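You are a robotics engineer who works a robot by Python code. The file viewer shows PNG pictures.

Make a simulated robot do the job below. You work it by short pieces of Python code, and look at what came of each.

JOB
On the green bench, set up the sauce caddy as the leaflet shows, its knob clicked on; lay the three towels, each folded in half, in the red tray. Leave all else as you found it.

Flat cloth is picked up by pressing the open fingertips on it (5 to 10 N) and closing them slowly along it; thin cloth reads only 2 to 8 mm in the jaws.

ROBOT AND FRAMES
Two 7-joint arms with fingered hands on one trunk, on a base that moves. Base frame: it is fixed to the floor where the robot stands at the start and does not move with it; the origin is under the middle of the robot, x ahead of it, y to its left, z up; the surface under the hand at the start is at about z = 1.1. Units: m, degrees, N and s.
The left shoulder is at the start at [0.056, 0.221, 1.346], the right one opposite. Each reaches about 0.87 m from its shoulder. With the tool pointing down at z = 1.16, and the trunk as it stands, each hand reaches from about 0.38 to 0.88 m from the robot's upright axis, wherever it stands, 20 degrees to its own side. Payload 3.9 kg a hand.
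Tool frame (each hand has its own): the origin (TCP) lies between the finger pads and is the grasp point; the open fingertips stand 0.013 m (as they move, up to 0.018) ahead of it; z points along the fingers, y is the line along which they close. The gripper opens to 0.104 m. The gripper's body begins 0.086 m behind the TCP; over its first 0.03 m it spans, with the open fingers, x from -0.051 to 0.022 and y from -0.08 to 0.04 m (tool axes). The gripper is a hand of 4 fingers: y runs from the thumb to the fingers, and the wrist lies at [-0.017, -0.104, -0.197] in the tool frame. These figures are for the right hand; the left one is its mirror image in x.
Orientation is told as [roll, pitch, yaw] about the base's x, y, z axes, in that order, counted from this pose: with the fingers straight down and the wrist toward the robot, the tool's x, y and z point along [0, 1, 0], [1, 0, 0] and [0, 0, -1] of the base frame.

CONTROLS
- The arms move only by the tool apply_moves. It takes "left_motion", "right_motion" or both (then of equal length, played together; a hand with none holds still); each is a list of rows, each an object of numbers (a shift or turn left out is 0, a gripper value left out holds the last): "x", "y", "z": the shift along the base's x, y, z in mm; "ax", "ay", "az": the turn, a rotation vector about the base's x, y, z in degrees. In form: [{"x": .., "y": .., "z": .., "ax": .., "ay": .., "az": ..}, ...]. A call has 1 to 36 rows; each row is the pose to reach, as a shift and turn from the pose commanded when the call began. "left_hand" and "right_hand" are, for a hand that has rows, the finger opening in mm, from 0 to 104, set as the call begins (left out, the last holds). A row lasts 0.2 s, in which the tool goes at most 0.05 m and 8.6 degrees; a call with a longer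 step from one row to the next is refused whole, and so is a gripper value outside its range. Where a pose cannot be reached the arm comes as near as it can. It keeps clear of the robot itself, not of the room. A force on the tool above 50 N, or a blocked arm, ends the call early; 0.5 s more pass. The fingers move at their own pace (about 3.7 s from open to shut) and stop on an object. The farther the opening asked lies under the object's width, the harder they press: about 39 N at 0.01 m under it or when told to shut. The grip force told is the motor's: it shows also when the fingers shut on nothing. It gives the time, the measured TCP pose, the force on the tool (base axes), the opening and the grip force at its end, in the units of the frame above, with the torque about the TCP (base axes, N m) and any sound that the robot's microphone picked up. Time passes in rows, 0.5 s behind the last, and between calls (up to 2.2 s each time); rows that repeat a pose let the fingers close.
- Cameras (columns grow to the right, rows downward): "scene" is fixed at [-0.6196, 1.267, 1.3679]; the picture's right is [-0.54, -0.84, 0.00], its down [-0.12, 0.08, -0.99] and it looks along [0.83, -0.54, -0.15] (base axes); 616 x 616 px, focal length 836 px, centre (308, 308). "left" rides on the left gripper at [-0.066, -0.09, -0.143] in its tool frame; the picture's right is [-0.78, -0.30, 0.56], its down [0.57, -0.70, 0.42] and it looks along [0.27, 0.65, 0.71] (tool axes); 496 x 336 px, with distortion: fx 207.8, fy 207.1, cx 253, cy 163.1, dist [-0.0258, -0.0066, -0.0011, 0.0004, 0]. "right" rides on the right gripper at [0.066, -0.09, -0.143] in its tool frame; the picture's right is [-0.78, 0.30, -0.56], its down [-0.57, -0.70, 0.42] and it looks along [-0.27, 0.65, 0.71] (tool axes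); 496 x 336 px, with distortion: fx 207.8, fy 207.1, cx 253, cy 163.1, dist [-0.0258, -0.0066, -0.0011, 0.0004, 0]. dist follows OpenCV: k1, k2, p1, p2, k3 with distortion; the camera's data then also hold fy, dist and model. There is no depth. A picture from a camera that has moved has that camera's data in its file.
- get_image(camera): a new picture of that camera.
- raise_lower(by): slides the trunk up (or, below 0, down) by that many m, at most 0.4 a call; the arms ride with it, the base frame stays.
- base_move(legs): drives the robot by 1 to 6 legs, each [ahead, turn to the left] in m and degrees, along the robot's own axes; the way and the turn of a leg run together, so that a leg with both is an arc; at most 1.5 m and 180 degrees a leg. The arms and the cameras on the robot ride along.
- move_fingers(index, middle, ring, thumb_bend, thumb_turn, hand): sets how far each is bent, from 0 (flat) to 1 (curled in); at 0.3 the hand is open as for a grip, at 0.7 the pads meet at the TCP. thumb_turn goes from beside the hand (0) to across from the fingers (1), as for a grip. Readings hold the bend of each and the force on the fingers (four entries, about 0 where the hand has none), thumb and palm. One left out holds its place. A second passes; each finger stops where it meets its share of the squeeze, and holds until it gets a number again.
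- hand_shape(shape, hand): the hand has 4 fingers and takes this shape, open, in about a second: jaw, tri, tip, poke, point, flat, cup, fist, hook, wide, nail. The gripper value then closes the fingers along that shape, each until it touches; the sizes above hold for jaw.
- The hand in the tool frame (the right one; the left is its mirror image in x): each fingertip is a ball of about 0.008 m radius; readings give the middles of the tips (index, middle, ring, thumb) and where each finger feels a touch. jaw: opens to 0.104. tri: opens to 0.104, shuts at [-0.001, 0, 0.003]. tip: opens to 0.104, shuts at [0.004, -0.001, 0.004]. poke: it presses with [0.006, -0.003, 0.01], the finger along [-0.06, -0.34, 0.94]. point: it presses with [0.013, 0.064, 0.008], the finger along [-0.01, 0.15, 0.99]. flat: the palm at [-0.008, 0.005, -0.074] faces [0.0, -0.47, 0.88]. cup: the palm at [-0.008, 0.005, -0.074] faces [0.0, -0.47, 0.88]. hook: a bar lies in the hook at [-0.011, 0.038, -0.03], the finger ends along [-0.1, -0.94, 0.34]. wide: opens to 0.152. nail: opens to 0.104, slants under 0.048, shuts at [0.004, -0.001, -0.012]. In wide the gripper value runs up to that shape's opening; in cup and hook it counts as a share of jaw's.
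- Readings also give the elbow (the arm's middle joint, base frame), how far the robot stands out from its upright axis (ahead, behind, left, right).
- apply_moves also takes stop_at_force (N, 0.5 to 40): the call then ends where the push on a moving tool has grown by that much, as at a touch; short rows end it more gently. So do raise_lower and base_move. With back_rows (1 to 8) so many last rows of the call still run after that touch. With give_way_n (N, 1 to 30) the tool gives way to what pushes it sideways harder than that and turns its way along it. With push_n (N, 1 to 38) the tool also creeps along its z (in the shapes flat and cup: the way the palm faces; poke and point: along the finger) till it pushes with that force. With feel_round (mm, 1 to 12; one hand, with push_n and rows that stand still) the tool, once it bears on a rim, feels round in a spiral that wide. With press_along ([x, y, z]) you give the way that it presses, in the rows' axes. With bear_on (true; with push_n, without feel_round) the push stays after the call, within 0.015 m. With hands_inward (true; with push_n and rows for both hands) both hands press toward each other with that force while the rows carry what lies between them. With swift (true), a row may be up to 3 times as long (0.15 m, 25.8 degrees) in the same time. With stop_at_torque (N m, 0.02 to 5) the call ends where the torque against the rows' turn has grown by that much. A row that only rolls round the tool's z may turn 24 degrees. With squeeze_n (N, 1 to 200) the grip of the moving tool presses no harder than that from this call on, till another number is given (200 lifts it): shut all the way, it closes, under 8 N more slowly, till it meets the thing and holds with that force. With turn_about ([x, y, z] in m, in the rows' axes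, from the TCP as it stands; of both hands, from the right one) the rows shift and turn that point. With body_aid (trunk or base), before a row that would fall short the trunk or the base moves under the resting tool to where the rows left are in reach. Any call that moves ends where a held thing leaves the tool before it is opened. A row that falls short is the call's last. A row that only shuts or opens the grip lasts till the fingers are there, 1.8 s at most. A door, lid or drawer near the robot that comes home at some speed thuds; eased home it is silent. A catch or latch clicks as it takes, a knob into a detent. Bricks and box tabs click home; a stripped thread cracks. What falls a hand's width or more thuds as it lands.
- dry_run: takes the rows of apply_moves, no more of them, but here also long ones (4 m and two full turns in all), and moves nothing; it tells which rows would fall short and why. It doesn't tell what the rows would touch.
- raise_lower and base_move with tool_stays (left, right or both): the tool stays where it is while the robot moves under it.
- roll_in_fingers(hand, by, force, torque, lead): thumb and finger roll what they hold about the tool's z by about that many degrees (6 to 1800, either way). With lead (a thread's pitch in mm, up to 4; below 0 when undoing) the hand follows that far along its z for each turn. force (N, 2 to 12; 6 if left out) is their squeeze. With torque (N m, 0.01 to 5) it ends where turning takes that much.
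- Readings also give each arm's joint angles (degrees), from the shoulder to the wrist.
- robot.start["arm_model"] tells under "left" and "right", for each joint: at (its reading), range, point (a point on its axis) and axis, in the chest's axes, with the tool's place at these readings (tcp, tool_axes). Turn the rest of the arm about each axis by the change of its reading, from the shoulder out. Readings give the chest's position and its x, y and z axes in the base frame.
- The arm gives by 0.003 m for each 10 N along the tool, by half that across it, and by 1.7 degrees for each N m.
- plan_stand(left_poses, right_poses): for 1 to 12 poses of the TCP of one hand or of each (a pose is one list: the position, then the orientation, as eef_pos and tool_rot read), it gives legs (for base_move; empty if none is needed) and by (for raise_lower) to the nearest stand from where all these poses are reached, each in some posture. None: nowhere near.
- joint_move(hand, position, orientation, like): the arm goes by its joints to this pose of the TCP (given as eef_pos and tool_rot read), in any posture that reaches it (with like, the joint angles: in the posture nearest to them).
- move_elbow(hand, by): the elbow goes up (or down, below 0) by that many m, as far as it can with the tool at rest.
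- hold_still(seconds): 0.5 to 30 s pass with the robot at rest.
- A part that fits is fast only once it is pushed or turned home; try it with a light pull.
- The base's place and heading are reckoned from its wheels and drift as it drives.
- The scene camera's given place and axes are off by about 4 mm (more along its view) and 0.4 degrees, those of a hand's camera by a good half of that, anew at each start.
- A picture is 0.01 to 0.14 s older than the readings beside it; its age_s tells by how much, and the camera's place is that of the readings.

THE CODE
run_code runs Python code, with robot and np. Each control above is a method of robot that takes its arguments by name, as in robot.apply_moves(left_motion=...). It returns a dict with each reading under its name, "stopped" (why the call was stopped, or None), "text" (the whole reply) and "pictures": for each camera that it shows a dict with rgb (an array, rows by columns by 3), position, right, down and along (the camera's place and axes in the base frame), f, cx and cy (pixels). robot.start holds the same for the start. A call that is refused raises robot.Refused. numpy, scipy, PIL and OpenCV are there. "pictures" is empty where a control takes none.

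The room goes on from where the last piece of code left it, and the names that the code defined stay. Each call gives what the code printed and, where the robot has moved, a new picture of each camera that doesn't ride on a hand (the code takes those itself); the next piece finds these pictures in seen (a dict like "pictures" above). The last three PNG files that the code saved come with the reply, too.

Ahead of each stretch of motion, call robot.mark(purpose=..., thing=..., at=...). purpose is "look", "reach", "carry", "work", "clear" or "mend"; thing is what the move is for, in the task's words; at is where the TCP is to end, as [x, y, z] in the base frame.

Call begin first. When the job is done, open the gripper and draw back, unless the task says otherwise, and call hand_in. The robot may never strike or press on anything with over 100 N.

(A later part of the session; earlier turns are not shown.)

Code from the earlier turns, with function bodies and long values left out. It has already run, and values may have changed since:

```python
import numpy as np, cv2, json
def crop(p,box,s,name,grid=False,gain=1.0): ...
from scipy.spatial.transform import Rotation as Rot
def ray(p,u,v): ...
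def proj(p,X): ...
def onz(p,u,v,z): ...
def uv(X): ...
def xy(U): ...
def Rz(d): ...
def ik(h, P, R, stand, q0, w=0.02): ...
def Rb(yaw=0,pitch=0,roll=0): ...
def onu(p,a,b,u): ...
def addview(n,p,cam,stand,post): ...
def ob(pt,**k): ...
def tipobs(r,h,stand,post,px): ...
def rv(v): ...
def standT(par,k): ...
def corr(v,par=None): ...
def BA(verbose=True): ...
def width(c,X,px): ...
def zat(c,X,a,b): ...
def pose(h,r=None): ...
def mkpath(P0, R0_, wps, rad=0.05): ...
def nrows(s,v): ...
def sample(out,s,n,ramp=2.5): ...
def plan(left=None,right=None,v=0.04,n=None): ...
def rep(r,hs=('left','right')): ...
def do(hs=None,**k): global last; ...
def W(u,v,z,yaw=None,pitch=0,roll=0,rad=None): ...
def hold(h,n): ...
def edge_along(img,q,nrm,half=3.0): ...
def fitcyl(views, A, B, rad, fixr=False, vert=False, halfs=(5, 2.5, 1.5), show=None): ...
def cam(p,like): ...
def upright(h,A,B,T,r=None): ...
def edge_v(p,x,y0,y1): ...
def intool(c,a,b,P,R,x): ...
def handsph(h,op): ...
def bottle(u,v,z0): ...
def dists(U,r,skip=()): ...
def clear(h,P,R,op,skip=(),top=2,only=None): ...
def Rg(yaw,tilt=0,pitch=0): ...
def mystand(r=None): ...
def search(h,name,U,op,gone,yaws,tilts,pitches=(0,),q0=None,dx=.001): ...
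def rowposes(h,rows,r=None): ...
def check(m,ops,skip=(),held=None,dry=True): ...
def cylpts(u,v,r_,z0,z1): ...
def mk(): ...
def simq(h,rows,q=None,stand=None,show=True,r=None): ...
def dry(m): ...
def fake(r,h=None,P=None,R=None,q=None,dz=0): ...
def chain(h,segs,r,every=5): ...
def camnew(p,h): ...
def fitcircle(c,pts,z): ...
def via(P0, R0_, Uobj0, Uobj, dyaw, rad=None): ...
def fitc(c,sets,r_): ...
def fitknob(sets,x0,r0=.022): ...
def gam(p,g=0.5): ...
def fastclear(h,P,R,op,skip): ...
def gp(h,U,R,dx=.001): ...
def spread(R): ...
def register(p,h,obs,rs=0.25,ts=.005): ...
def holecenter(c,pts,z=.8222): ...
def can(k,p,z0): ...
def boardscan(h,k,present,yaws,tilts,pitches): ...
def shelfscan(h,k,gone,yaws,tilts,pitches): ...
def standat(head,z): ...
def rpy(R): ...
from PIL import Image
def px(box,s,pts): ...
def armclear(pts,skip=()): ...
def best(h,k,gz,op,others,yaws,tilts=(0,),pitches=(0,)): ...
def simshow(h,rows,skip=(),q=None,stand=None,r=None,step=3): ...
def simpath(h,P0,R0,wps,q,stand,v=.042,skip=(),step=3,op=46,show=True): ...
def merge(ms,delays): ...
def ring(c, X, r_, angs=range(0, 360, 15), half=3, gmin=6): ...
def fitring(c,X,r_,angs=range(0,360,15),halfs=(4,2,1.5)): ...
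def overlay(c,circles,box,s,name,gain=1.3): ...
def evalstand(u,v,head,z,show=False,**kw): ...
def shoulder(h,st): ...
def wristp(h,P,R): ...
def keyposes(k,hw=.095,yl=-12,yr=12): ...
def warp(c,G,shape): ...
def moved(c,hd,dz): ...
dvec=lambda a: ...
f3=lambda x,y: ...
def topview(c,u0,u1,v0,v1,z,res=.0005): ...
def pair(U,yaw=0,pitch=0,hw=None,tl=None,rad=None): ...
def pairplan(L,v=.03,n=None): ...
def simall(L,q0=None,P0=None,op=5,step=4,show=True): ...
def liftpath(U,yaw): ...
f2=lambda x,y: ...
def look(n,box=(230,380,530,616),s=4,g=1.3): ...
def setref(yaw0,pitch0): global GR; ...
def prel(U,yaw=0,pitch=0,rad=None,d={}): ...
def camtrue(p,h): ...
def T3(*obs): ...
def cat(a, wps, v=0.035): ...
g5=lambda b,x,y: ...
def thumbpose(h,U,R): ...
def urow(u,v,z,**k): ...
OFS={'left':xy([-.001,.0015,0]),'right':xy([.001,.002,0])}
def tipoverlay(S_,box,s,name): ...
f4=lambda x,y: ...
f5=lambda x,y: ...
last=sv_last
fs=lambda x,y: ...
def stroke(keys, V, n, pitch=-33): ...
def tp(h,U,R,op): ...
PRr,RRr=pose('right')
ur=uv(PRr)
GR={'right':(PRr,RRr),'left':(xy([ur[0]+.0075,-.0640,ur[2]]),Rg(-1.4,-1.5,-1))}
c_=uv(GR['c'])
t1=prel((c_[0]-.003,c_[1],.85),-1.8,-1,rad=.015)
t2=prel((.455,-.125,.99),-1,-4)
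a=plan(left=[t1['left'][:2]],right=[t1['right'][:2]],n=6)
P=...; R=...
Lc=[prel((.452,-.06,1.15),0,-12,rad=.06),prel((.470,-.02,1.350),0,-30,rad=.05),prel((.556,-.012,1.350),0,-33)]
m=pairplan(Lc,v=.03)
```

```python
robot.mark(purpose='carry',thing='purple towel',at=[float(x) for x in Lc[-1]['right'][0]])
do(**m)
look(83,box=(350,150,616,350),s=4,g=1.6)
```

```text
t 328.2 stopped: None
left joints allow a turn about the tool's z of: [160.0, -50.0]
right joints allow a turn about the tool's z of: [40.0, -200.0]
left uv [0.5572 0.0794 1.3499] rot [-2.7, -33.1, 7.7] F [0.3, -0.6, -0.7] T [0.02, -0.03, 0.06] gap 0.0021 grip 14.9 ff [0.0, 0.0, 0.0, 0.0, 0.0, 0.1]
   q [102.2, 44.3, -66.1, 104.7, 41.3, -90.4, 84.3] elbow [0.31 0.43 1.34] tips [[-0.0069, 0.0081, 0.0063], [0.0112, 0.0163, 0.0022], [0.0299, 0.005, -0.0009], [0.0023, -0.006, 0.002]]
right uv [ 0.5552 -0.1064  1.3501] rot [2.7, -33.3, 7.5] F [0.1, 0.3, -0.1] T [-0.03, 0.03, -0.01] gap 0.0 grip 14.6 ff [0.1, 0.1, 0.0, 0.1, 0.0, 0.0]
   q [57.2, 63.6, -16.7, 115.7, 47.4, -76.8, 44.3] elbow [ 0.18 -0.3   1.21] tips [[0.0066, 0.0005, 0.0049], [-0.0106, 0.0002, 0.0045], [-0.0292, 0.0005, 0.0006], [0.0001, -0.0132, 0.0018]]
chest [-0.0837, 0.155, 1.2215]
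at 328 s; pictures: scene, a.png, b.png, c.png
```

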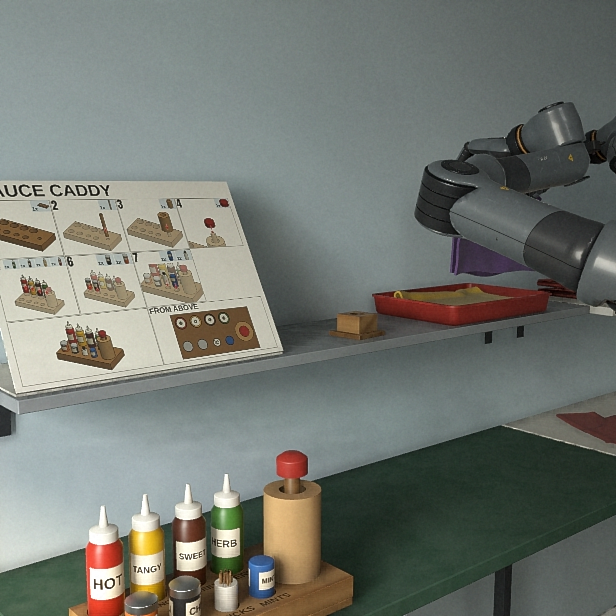

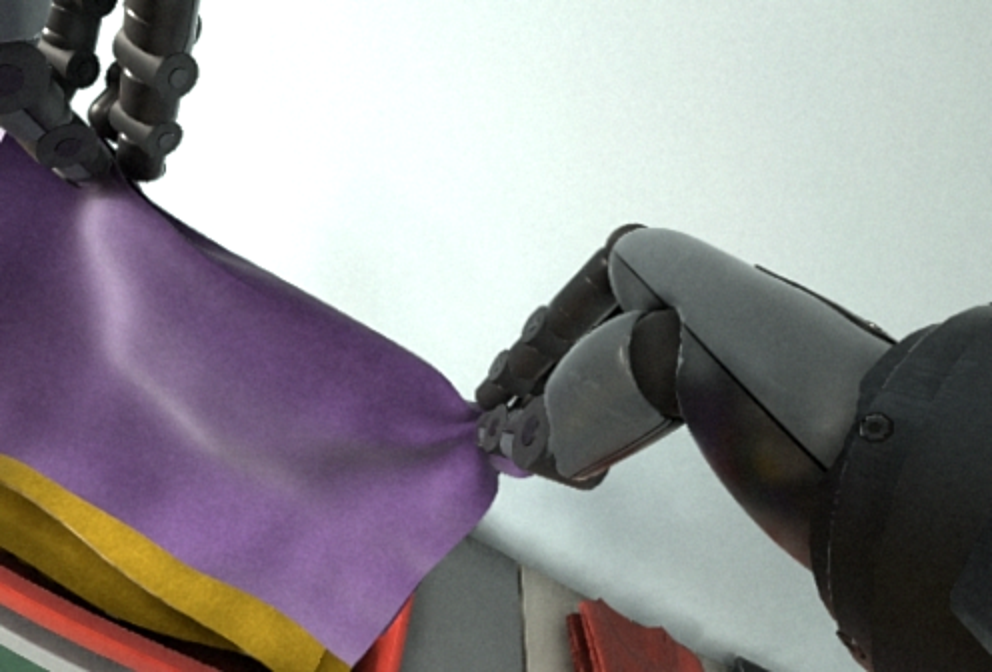

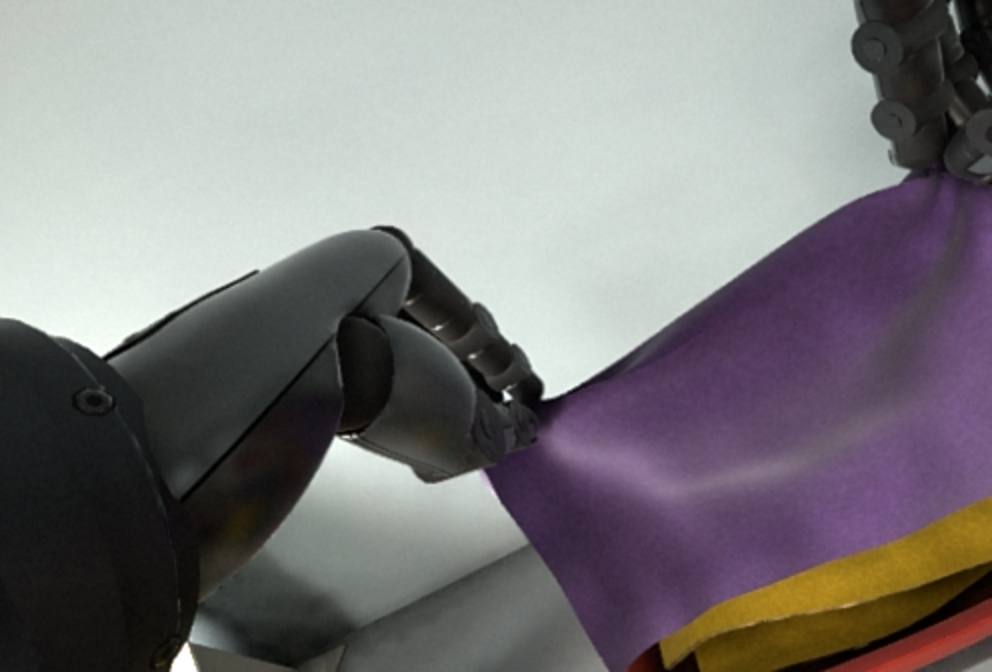

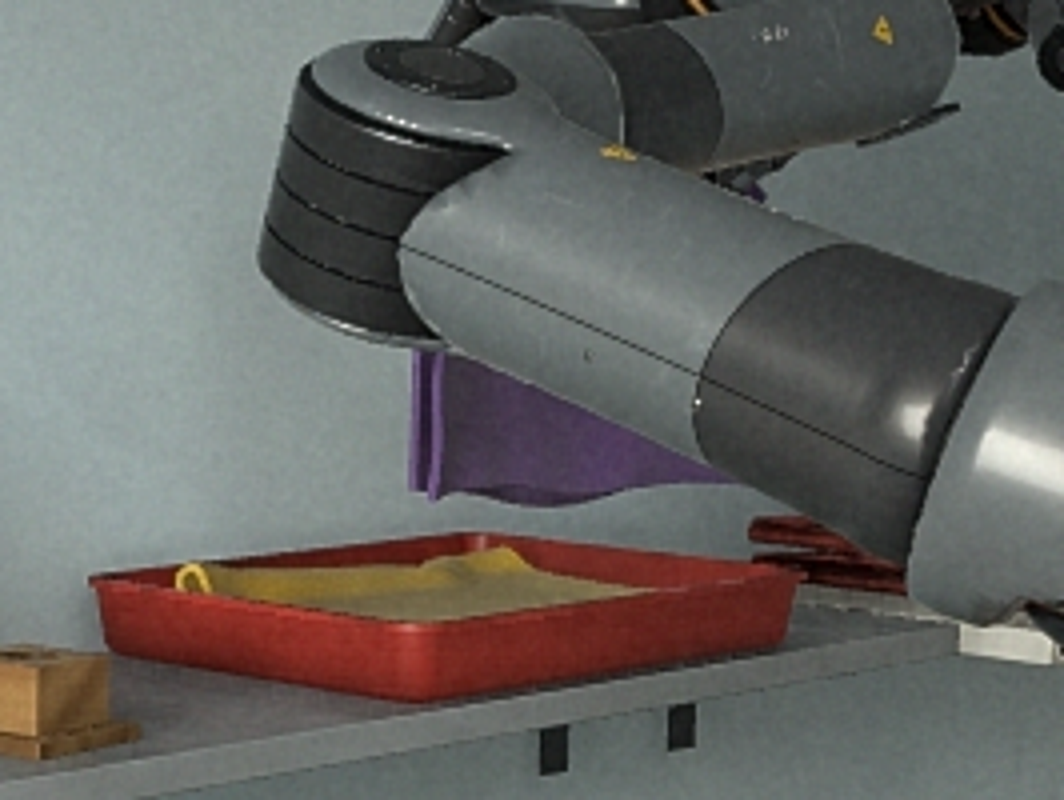

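```python
cR,cL,cS=camtrue(R83,'right'),camtrue(L83,'left'),cam(S83,'S')
print('near L',T3((cS,(350+434/4-.5,150+499/4-.5)),(cL,f2(616,682))))
def onv(c,p,v):
    o,d=ray(c,*p); o=uv(o); d=np.array(d)@Rz(7.4); return (o+d*(v-o[1])/d[1]).round(4)
for v in (.10,.11,.12): print(v,'nearL',onv(cS,(350+434/4-.5,150+499/4-.5),v),'farL',onv(cS,(350+416/4-.5,150+490/4-.5),v))
for z in (1.18,1.19,1.20): print(z,'nearR',uv(onz(cR,*f2(346,675),z)).round(4),'edge',[uv(onz(cR,*f2(*p),z)).round(3).tolist() for p in ((250,592),(120,522),(0,455))],[uv(onz(cL,*f2(*p),z)).round(3).tolist() for p in ((990,497),(850,557),(710,607))])
print([ (k,globals()[k]) for k in ('keys','keys2','K') if k in globals()])
A=np.array(Image.fromarray(np.clip(S70['rgb']*1.6,0,255).astype(np.uint8)).crop((400,210,580,320)).resize((1080,660),Image.BICUBIC))
B=np.array(Image.fromarray(np.clip(S83['rgb']*1.6,0,255).astype(np.uint8)).crop((400,210,580,320)).resize((1080,660),Image.BICUBIC))
Image.fromarray(np.vstack([A,B])).save('c.png')
crop(R71,(0,0,496,336),2,'a.png',gain=1.3); crop(S71,(350,200,616,350),4,'b.png',gain=1.5)
```

```text
near L (array([0.5419, 0.1303, 1.1942]), [1.0, 2.1])
0.1 nearL [0.5683 0.1    1.191 ] farL [0.5793 0.1    1.1944]
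0.11 nearL [0.5602 0.11   1.1924] farL [0.5711 0.11   1.1957]
0.12 nearL [0.5521 0.12   1.1938] farL [0.5629 0.12   1.1971]
1.18 nearR [ 0.532  -0.1228  1.18  ] edge [[0.551, -0.059, 1.18], [0.555, 0.015, 1.18], [0.556, 0.079, 1.18]] [[0.556, -0.073, 1.18], [0.56, -0.005, 1.18], [0.566, 0.071, 1.18]]
1.19 nearR [ 0.5263 -0.1195  1.19  ] edge [[0.544, -0.058, 1.19], [0.548, 0.012, 1.19], [0.55, 0.074, 1.19]] [[0.55, -0.069, 1.19], [0.553, -0.004, 1.19], [0.559, 0.069, 1.19]]
1.2 nearR [ 0.5206 -0.1162  1.2   ] edge [[0.538, -0.058, 1.2], [0.542, 0.01, 1.2], [0.543, 0.069, 1.2]] [[0.543, -0.065, 1.2], [0.547, -0.003, 1.2], [0.553, 0.067, 1.2]]
[('keys', [(np.float64(1.3513), np.float64(0.5582616928480418), np.float64(0.5582616928480418), 0, 1), (1.305, 0.548, 0.539, 0, 0.7), (1.292, 0.549, 0.539, 0, 1), (1.277, 0.571, 0.549, 0, 1.3), (1.262, 0.578, 0.562, 0, 1.3), (1.248, 0.58, 0.576, 0, 1.3), (1.19, 0.638, 0.642, 0.004, 0.85), (1.139, 0.692, 0.712, 0.016, 0.85)]), ('K', <function K at 0x7f83526cbc40>)]
at 328 s; pictures: c.png, a.png, b.png
```

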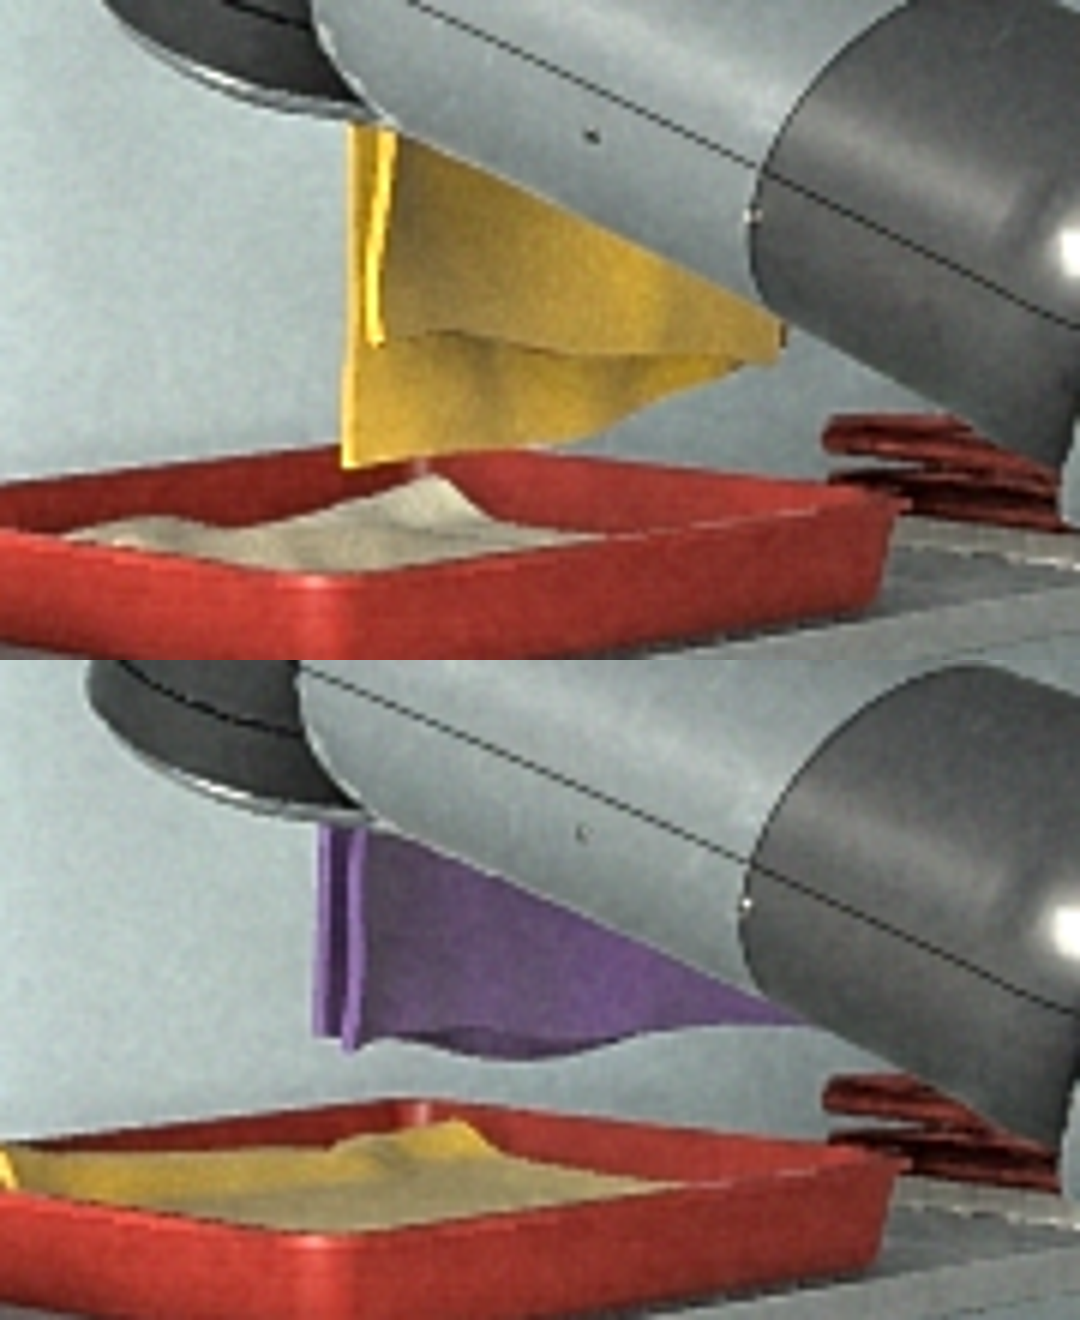

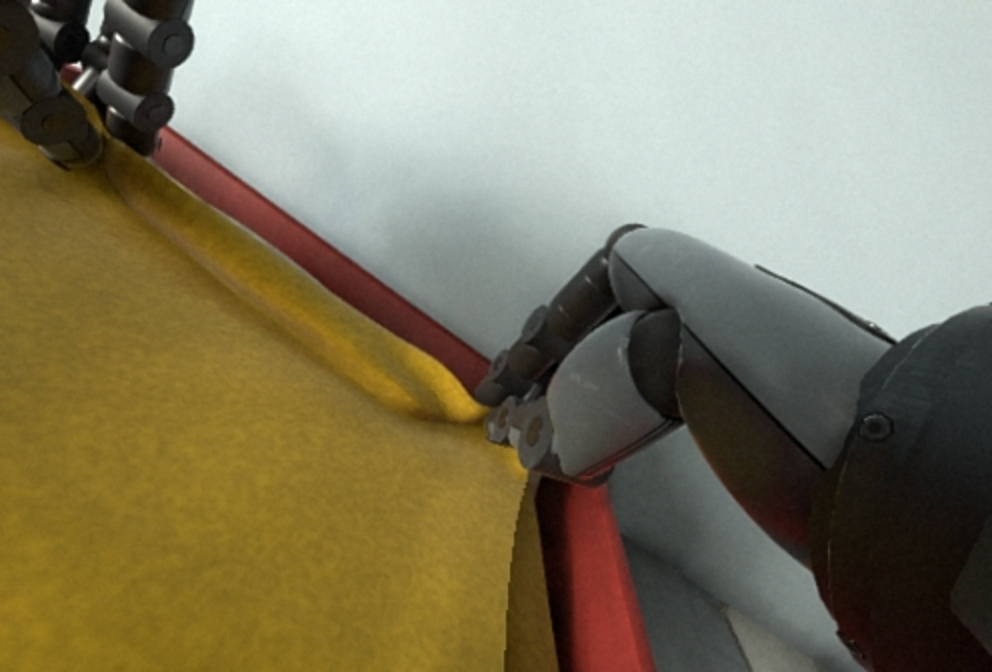

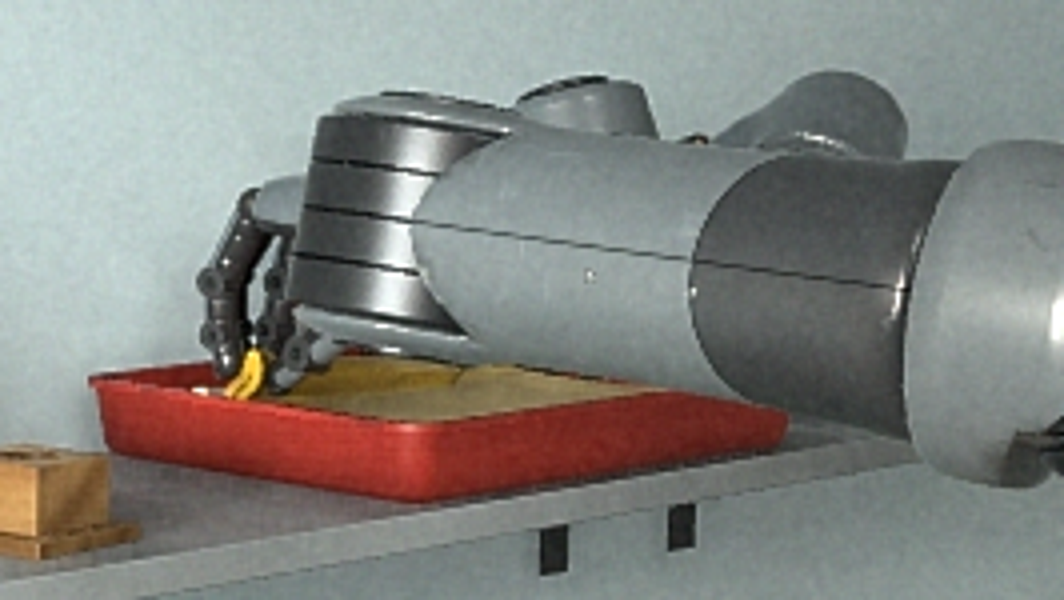

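```python
setref(0,-33); c_=uv(GR['c'])
keys=[(c_[2],c_[0],c_[0],0,1),(1.303,.553,.563,0,.7),(1.284,.554,.564,0,1),(1.268,.571,.577,0,1.3),(1.250,.587,.590,0,1.3),(1.20,.640,.642,.002,.85),(1.151,.700,.702,.006,.85)]
m=stroke(keys,-.022,21)
check(m,{'left':5,'right':5},('bench',))
for h in ('left','right'): simshow(h,m[h+'_motion'])
print(last['left_finger_gap'],last['right_finger_gap'])
```

```text
ref [ 0.5562 -0.0117  1.35  ] span [-0.0001  0.1853 -0.0002]
left 21 rows; clearance []
right 21 rows; clearance [(18, 19.1, 'trayR', 'ring'), (19, 12.9, 'trayR', 'ring'), (20, 10.9, 'trayR', 'ring')]
hand-hand min 0.018
every row is in reach
    (0, [102, 44, -66, 105, 41, -91, 85], np.float64(0.0), [0.31, 0.43, 1.34], (269, 'shelf'), [0.557, 0.078, 1.345])
    (3, [99, 41, -70, 107, 36, -94, 91], np.float64(0.0), [0.32, 0.42, 1.32], (250, 'shelf'), [0.554, 0.069, 1.298])
    (6, [96, 42, -72, 106, 33, -90, 92], np.float64(0.0), [0.32, 0.43, 1.31], (225, 'trayF'), [0.569, 0.069, 1.271])
    (9, [94, 41, -74, 104, 30, -86, 92], np.float64(0.0), [0.33, 0.43, 1.3], (199, 'trayF'), [0.59, 0.069, 1.248])
    (12, [91, 39, -76, 98, 27, -80, 91], np.float64(0.0), [0.33, 0.42, 1.28], (161, 'trayF'), [0.622, 0.069, 1.219])
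    (15, [89, 37, -78, 91, 24, -75, 91], np.float64(0.0), [0.33, 0.42, 1.26], (122, 'trayF'), [0.655, 0.069, 1.191])
    (18, [89, 34, -81, 83, 23, -68, 92], np.float64(0.0), [0.33, 0.4, 1.25], (88, 'trayF'), [0.69, 0.069, 1.165])
    (20, [89, 33, -83, 80, 23, -66, 93], np.float64(0.0), [0.33, 0.4, 1.26], (78, 'trayF'), [0.701, 0.069, 1.157])
   worst arm ((78, 'trayF'), 20) max err 0.0
    (0, [56, 64, -16, 116, 47, -76, 44], np.float64(0.0), [0.17, -0.3, 1.2], (243, 'aprons'), [0.556, -0.107, 1.346])
    (3, [47, 63, -14, 118, 46, -70, 41], np.float64(0.0), [0.15, -0.31, 1.17], (231, 'aprons'), [0.562, -0.117, 1.298])
    (6, [44, 60, -15, 117, 41, -68, 42], np.float64(0.0), [0.15, -0.3, 1.15], (219, 'aprons'), [0.574, -0.117, 1.271])
    (9, [43, 57, -17, 115, 36, -66, 42], np.float64(0.0), [0.16, -0.29, 1.14], (195, 'trayF'), [0.591, -0.117, 1.248])
    (12, [43, 53, -20, 109, 32, -62, 40], np.float64(0.0), [0.17, -0.28, 1.12], (155, 'trayF'), [0.623, -0.117, 1.218])
    (15, [45, 49, -24, 102, 29, -57, 40], np.float64(0.0), [0.18, -0.26, 1.12], (116, 'trayF'), [0.655, -0.117, 1.188])
    (18, [48, 47, -29, 93, 27, -50, 40], np.float64(0.0), [0.2, -0.25, 1.12], (78, 'trayF'), [0.69, -0.117, 1.16])
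    (20, [49, 47, -31, 90, 27, -48, 40], np.float64(0.0), [0.2, -0.25, 1.12], (66, 'trayF'), [0.701, -0.117, 1.151])
   worst arm ((66, 'trayF'), 20) max err 0.0
0.0021 0.0
at 331 s; pictures: scene
```

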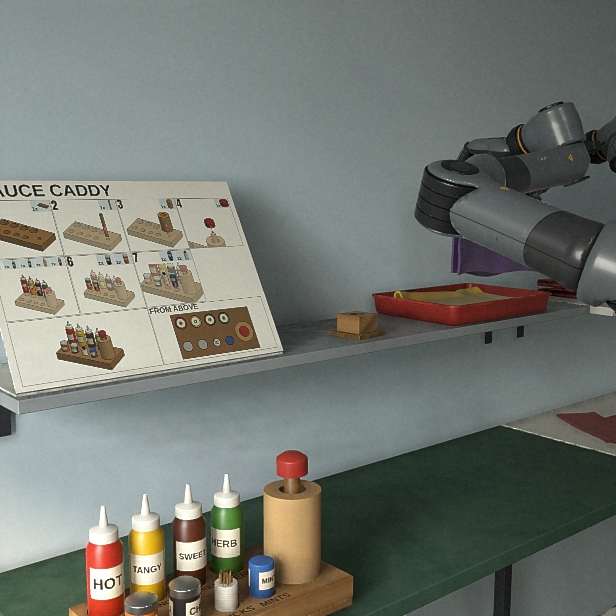

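```python
robot.mark(purpose='carry',thing='purple towel',at=[float(x) for x in rowposes('right',m['right_motion'])[-1][0]])
do(**m)
look(84,box=(350,200,616,350),s=4,g=1.7)
```

```text
t 335.5 stopped: None
left joints allow a turn about the tool's z of: [60.0, -50.0]
right joints allow a turn about the tool's z of: [30.0, -90.0]
left uv [0.7004 0.0685 1.1569] rot [-2.9, -33.4, 8.2] F [-0.6, -0.5, -0.1] T [0.02, -0.03, 0.06] gap 0.0021 grip 15.0 ff [0.0, 0.1, 0.0, 0.0, 0.0, 0.1]
   q [88.3, 32.6, -82.1, 79.8, 22.3, -65.6, 93.1] elbow [0.33 0.4  1.25] tips [[-0.0069, 0.0081, 0.0063], [0.0112, 0.0163, 0.0022], [0.0299, 0.005, -0.0009], [0.0023, -0.006, 0.002]]
right uv [ 0.7004 -0.1165  1.1512] rot [3.0, -33.5, 8.1] F [-0.4, 0.3, 0.9] T [-0.03, 0.05, -0.02] gap 0.0 grip 14.8 ff [0.1, 0.1, 0.0, 0.0, 0.1, 0.0]
   q [48.6, 47.0, -31.0, 90.1, 26.8, -47.6, 41.0] elbow [ 0.2  -0.25  1.12] tips [[0.0066, 0.0005, 0.0049], [-0.0106, 0.0002, 0.0045], [-0.0292, 0.0005, 0.0006], [0.0001, -0.0132, 0.0018]]
chest [-0.0841, 0.1554, 1.2231]
at 335 s; pictures: scene, a.png, b.png, c.png
```

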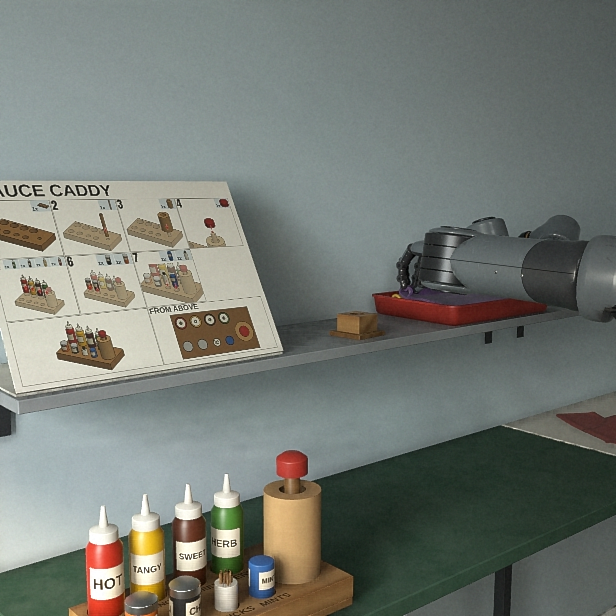

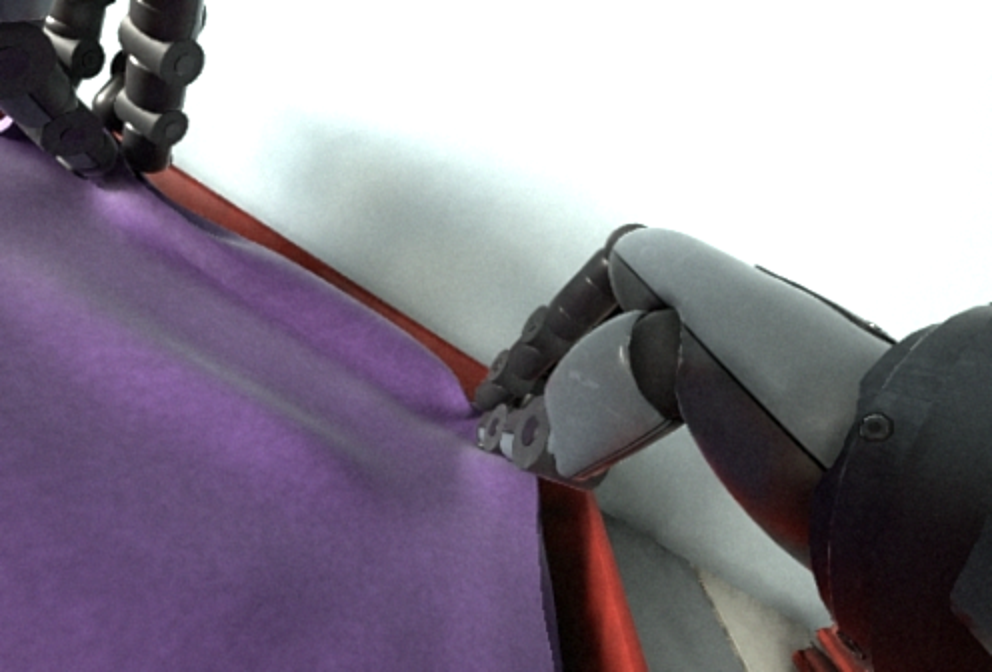

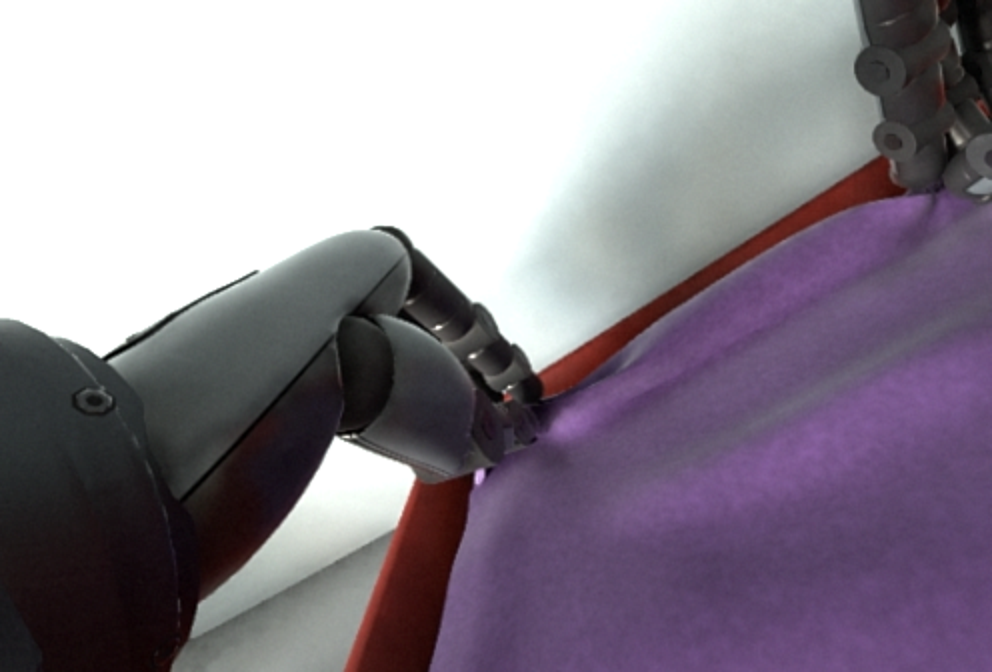

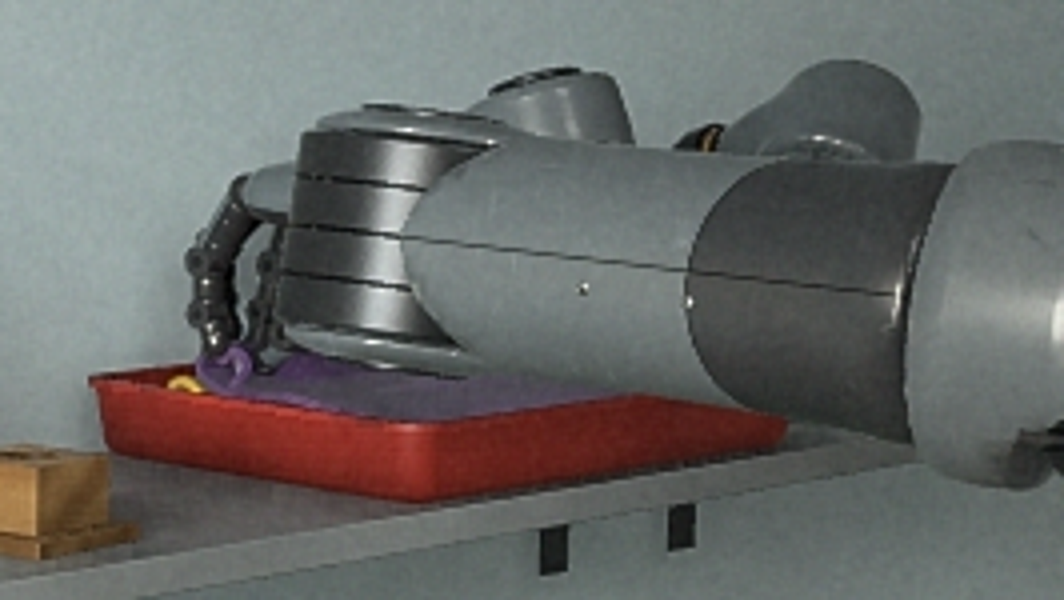

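```python
vw=pair((.53,-.015,1.232),0,-14)
rows=[urow(0,0,.001),urow(.0005,0,.004),urow(.001,0,.008),urow(.001,0,.013),urow(0,0,.022)]
a={'left_motion':rows,'right_motion':rows}
up={h:(pose(h)[0]+xy([-.02,0,.06]),pose(h)[1],.03) for h in ('left','right')}
m=cat(a,[up,vw],v=.035)
check(m,{'left':26,'right':26},('bench',),dry=False)
robot.mark(purpose='clear',thing='purple towel',at=[float(x) for x in vw['right'][0]])
do(**m,left_hand=26,right_hand=26)
look(85,g=1.6)
a=topview(camtrue(L85,'left'),.50,.78,-.19,.16,1.122,.0005); b=topview(camtrue(R85,'right'),.50,.78,-.19,.16,1.122,.0005)
Image.fromarray(np.clip(np.vstack([a,b])*1.8,0,255).astype(np.uint8)).save('c.png')
```

```text
left 13 rows; clearance [(2, 24.9, 'wall', 'middle'), (3, 24.9, 'wall', 'middle')]
right 13 rows; clearance [(0, 16.7, 'trayR', 'ring'), (1, 19.4, 'trayR', 'ring'), (2, 23.2, 'trayR', 'ring'), (3, 24.6, 'wall', 'middle')]
hand-hand min 0.019
t 339.2 stopped: None
left joints allow a turn about the tool's z of: [160.0, -60.0]
right joints allow a turn about the tool's z of: [40.0, -200.0]
left uv [0.5315 0.0821 1.2319] rot [-1.6, -13.9, 7.5] F [0.3, -0.2, -0.4] T [0.0, 0.0, 0.03] gap 0.0262 grip 0.1 ff [0.1, 0.1, 0.0, 0.0, 0.1, 0.0]
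   q [95.7, 43.8, -66.9, 108.4, 54.1, -92.7, 87.4] elbow [0.32 0.44 1.31] tips [[-0.009, 0.0216, 0.0036], [0.0111, 0.021, 0.0041], [0.0308, 0.0216, 0.0], [0.0002, -0.0221, 0.0024]]
right uv [ 0.5291 -0.1147  1.2314] rot [1.3, -13.9, 7.4] F [0.0, 0.2, -0.1] T [-0.02, 0.0, 0.0] gap 0.0265 grip 0.0 ff [0.1, 0.0, 0.0, 0.0, 0.0, 0.1]
   q [49.5, 64.0, -17.9, 118.4, 55.4, -86.0, 43.8] elbow [ 0.16 -0.3   1.18] tips [[0.0095, 0.0208, 0.0047], [-0.011, 0.0202, 0.004], [-0.0308, 0.0207, 0.0015], [0.0, -0.0223, 0.0028]]
chest [-0.084, 0.1552, 1.2217]
at 339 s; pictures: scene, a.png, b.png, c.png
```

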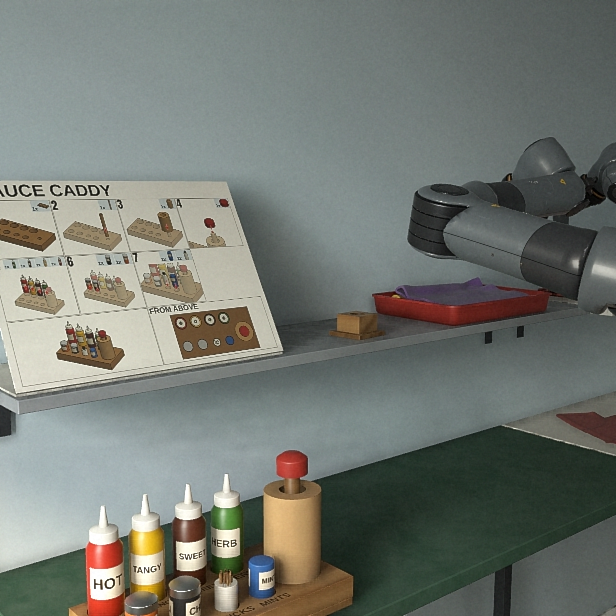

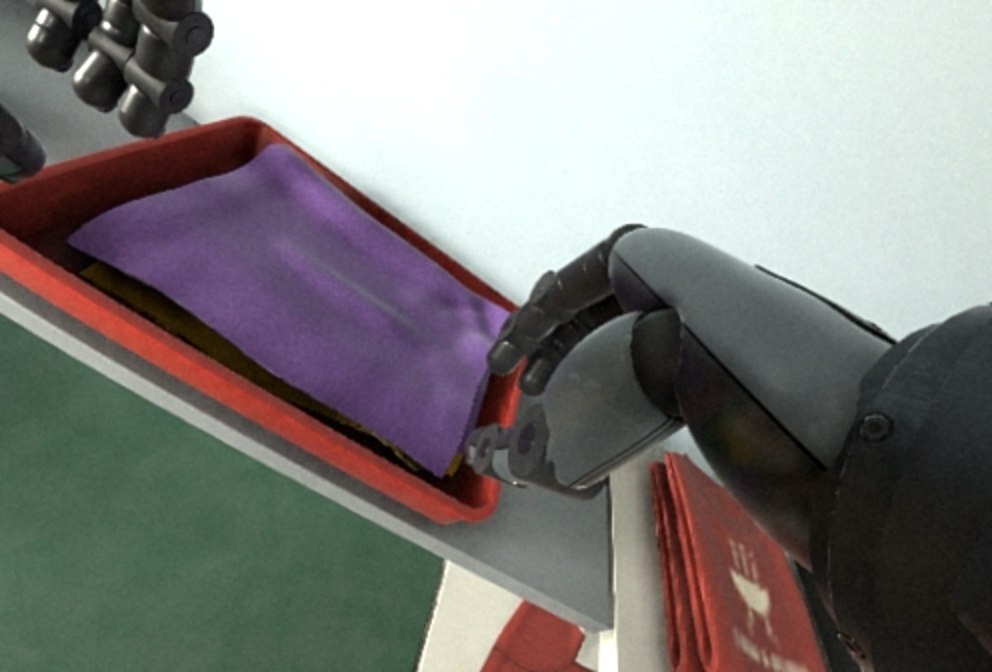

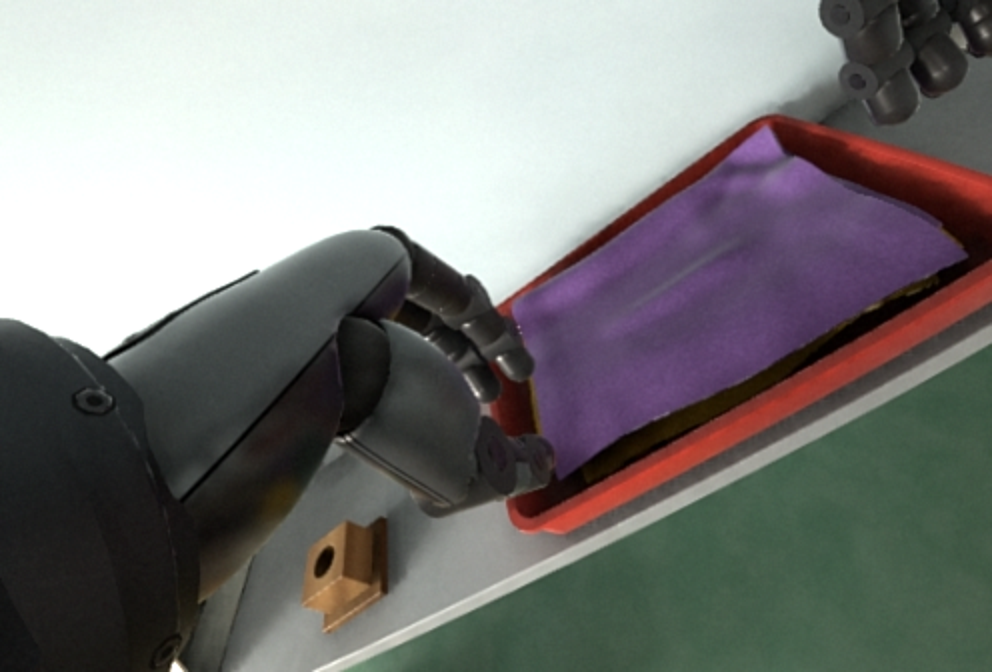

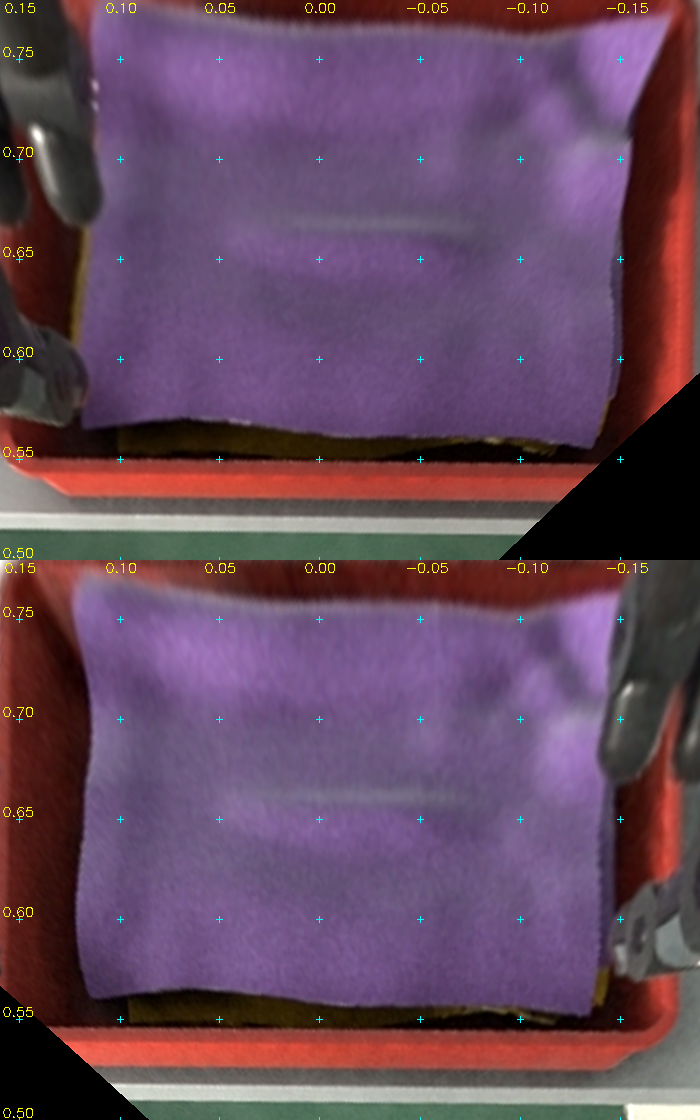

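```python
cR,cL,cS=camtrue(R85,'right'),camtrue(L85,'left'),cam(S85,'S')
crop(S85,(360,265,560,335),6,'c.png',gain=1.6)
crop(L85,(370,50,496,160),8,'b.png',gain=2.2,grid=10); crop(R85,(15,60,165,170),7,'a.png',gain=2.4,grid=10)
print('topL',T3((cR,f2(67,240)),(cL,f2(559,479))),'topR',T3((cR,f2(443,477)),(cL,f2(969,256))))
print('fold R',T3((cL,f2(768,125)),(cS,(477,277.5))),'fold L',T3((cR,f2(277,143)),(cS,(402,285))))
```

```text
topL (array([0.5698, 0.1214, 1.1145]), [1.8, 1.5]) topR (array([ 0.5546, -0.135 ,  1.1228]), [0.8, 1.0])
fold R (array([ 0.7155, -0.1468,  1.1551]), [1.2, 0.8]) fold L (array([0.7128, 0.0983, 1.1564]), [0.1, 0.1])
at 339 s; pictures: c.png, b.png, a.png
```

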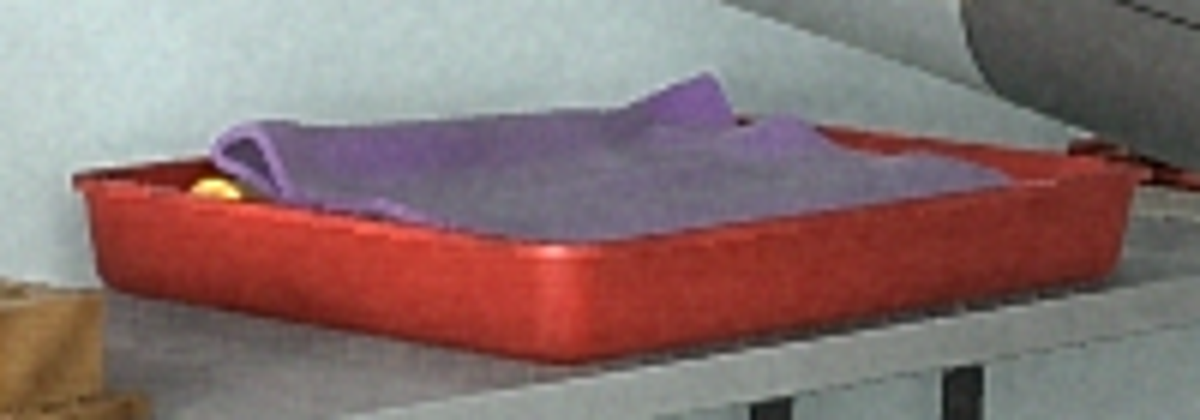

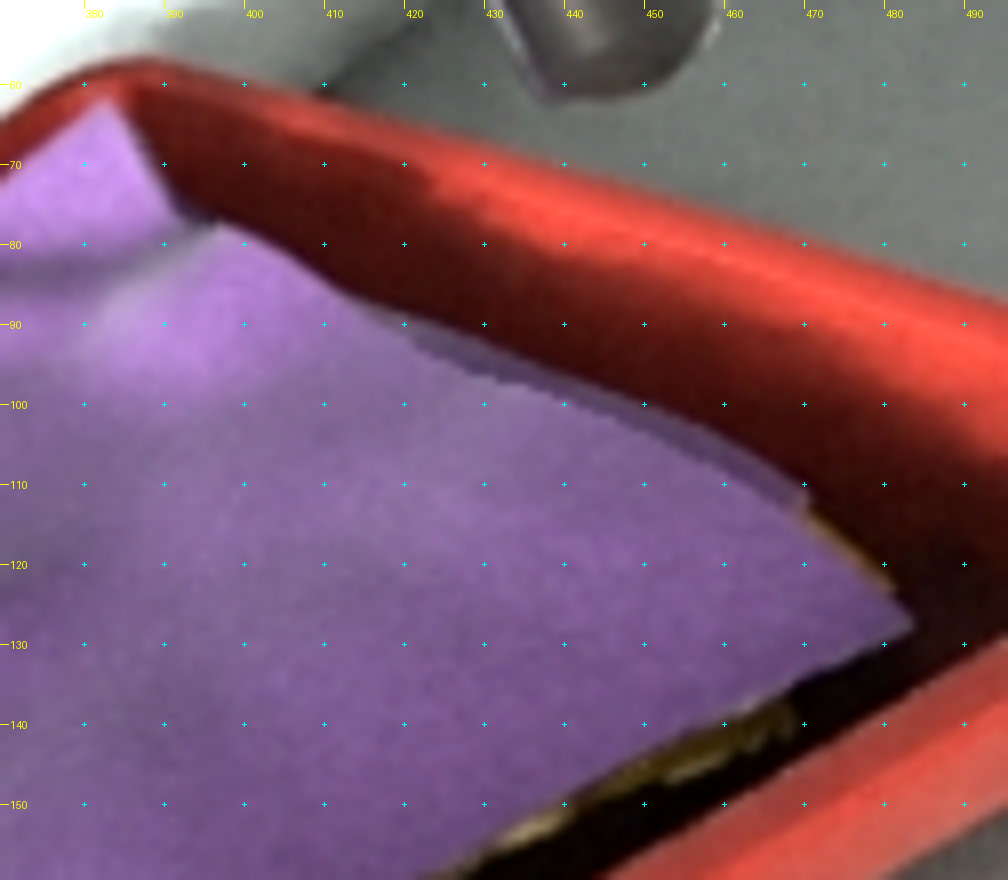

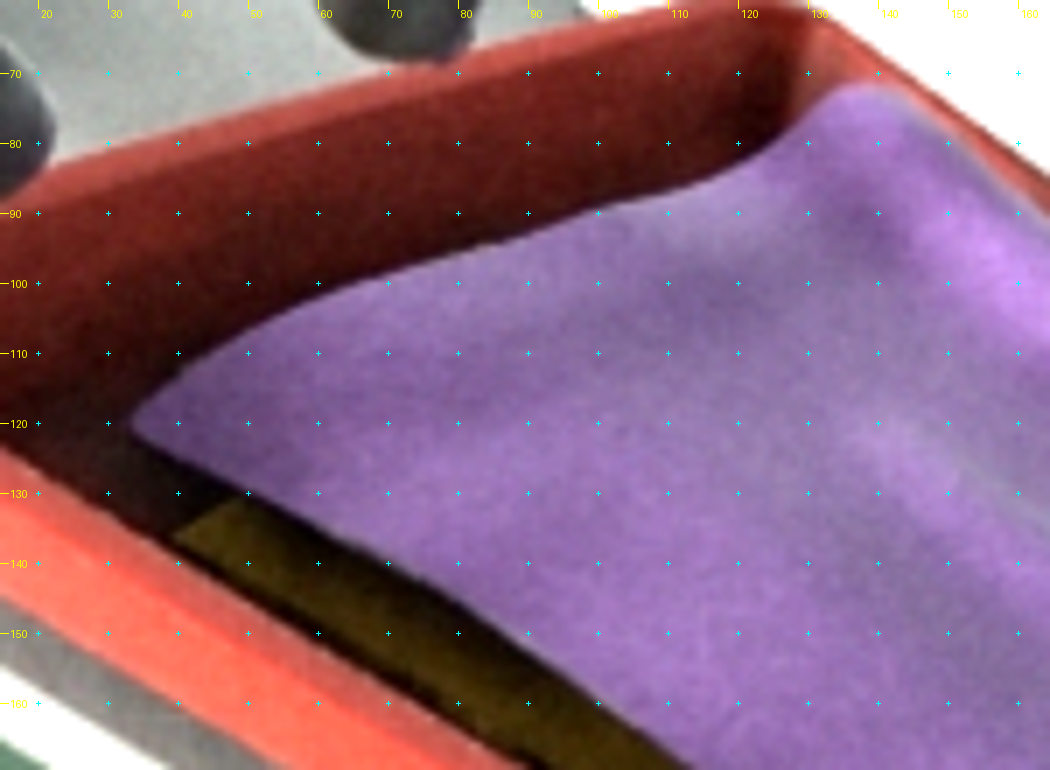

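```python
print('botR',[uv(onz(cL,470.5,110.5,z)).round(3).tolist() for z in (1.118,1.122)])
def pmask(p):
    im=cv2.GaussianBlur(p['rgb'].astype(np.float32),(0,0),.7); return (im[...,2]-im[...,1])/(im.sum(2)+10)
from scipy.ndimage import map_coordinates as mc
MR,ML=pmask(R85),pmask(L85)
def edgev(c,M,u,z):
    vs=np.arange(.08,.15,.0005); q=np.array([proj(c,xy([u,v,z])) for v in vs]); s=mc(M,[q[:,1],q[:,0]],order=1); th=s[:20].mean()*.45
    i=np.argmax(s<th); return vs[i]
for u in (.58,.59,.60,.61,.62,.63,.64,.65,.66):
    print(u,[(z,round(float(edgev(cR,MR,u,z)),4),round(float(edgev(cL,ML,u,z)),4)) for z in (1.115,1.125,1.135)])
crop(L85,(235,140,335,250),9,'b.png',gain=2.6,grid=10)
crop(S85,(385,275,485,315),12,'c.png',gain=2.0,grid=10)
```

```text
botR [[0.586, -0.151, 1.118], [0.583, -0.148, 1.122]]
0.58 [(1.115, 0.1255, 0.123), (1.125, 0.1205, 0.116), (1.135, 0.1145, 0.1135)]
0.59 [(1.115, 0.1285, 0.12), (1.125, 0.122, 0.1195), (1.135, 0.115, 0.117)]
0.6 [(1.115, 0.1295, 0.124), (1.125, 0.1225, 0.1205), (1.135, 0.115, 0.114)]
0.61 [(1.115, 0.13, 0.124), (1.125, 0.122, 0.118), (1.135, 0.1145, 0.113)]
0.62 [(1.115, 0.1295, 0.122), (1.125, 0.122, 0.117), (1.135, 0.1115, 0.1115)]
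0.63 [(1.115, 0.129, 0.121), (1.125, 0.119, 0.1155), (1.135, 0.1115, 0.11)]
0.64 [(1.115, 0.1265, 0.1195), (1.125, 0.119, 0.114), (1.135, 0.111, 0.109)]
0.65 [(1.115, 0.1265, 0.1185), (1.125, 0.1185, 0.113), (1.135, 0.111, 0.1085)]
0.66 [(1.115, 0.126, 0.117), (1.125, 0.1185, 0.1125), (1.135, 0.11, 0.1065)]
at 339 s; pictures: b.png, c.png
```

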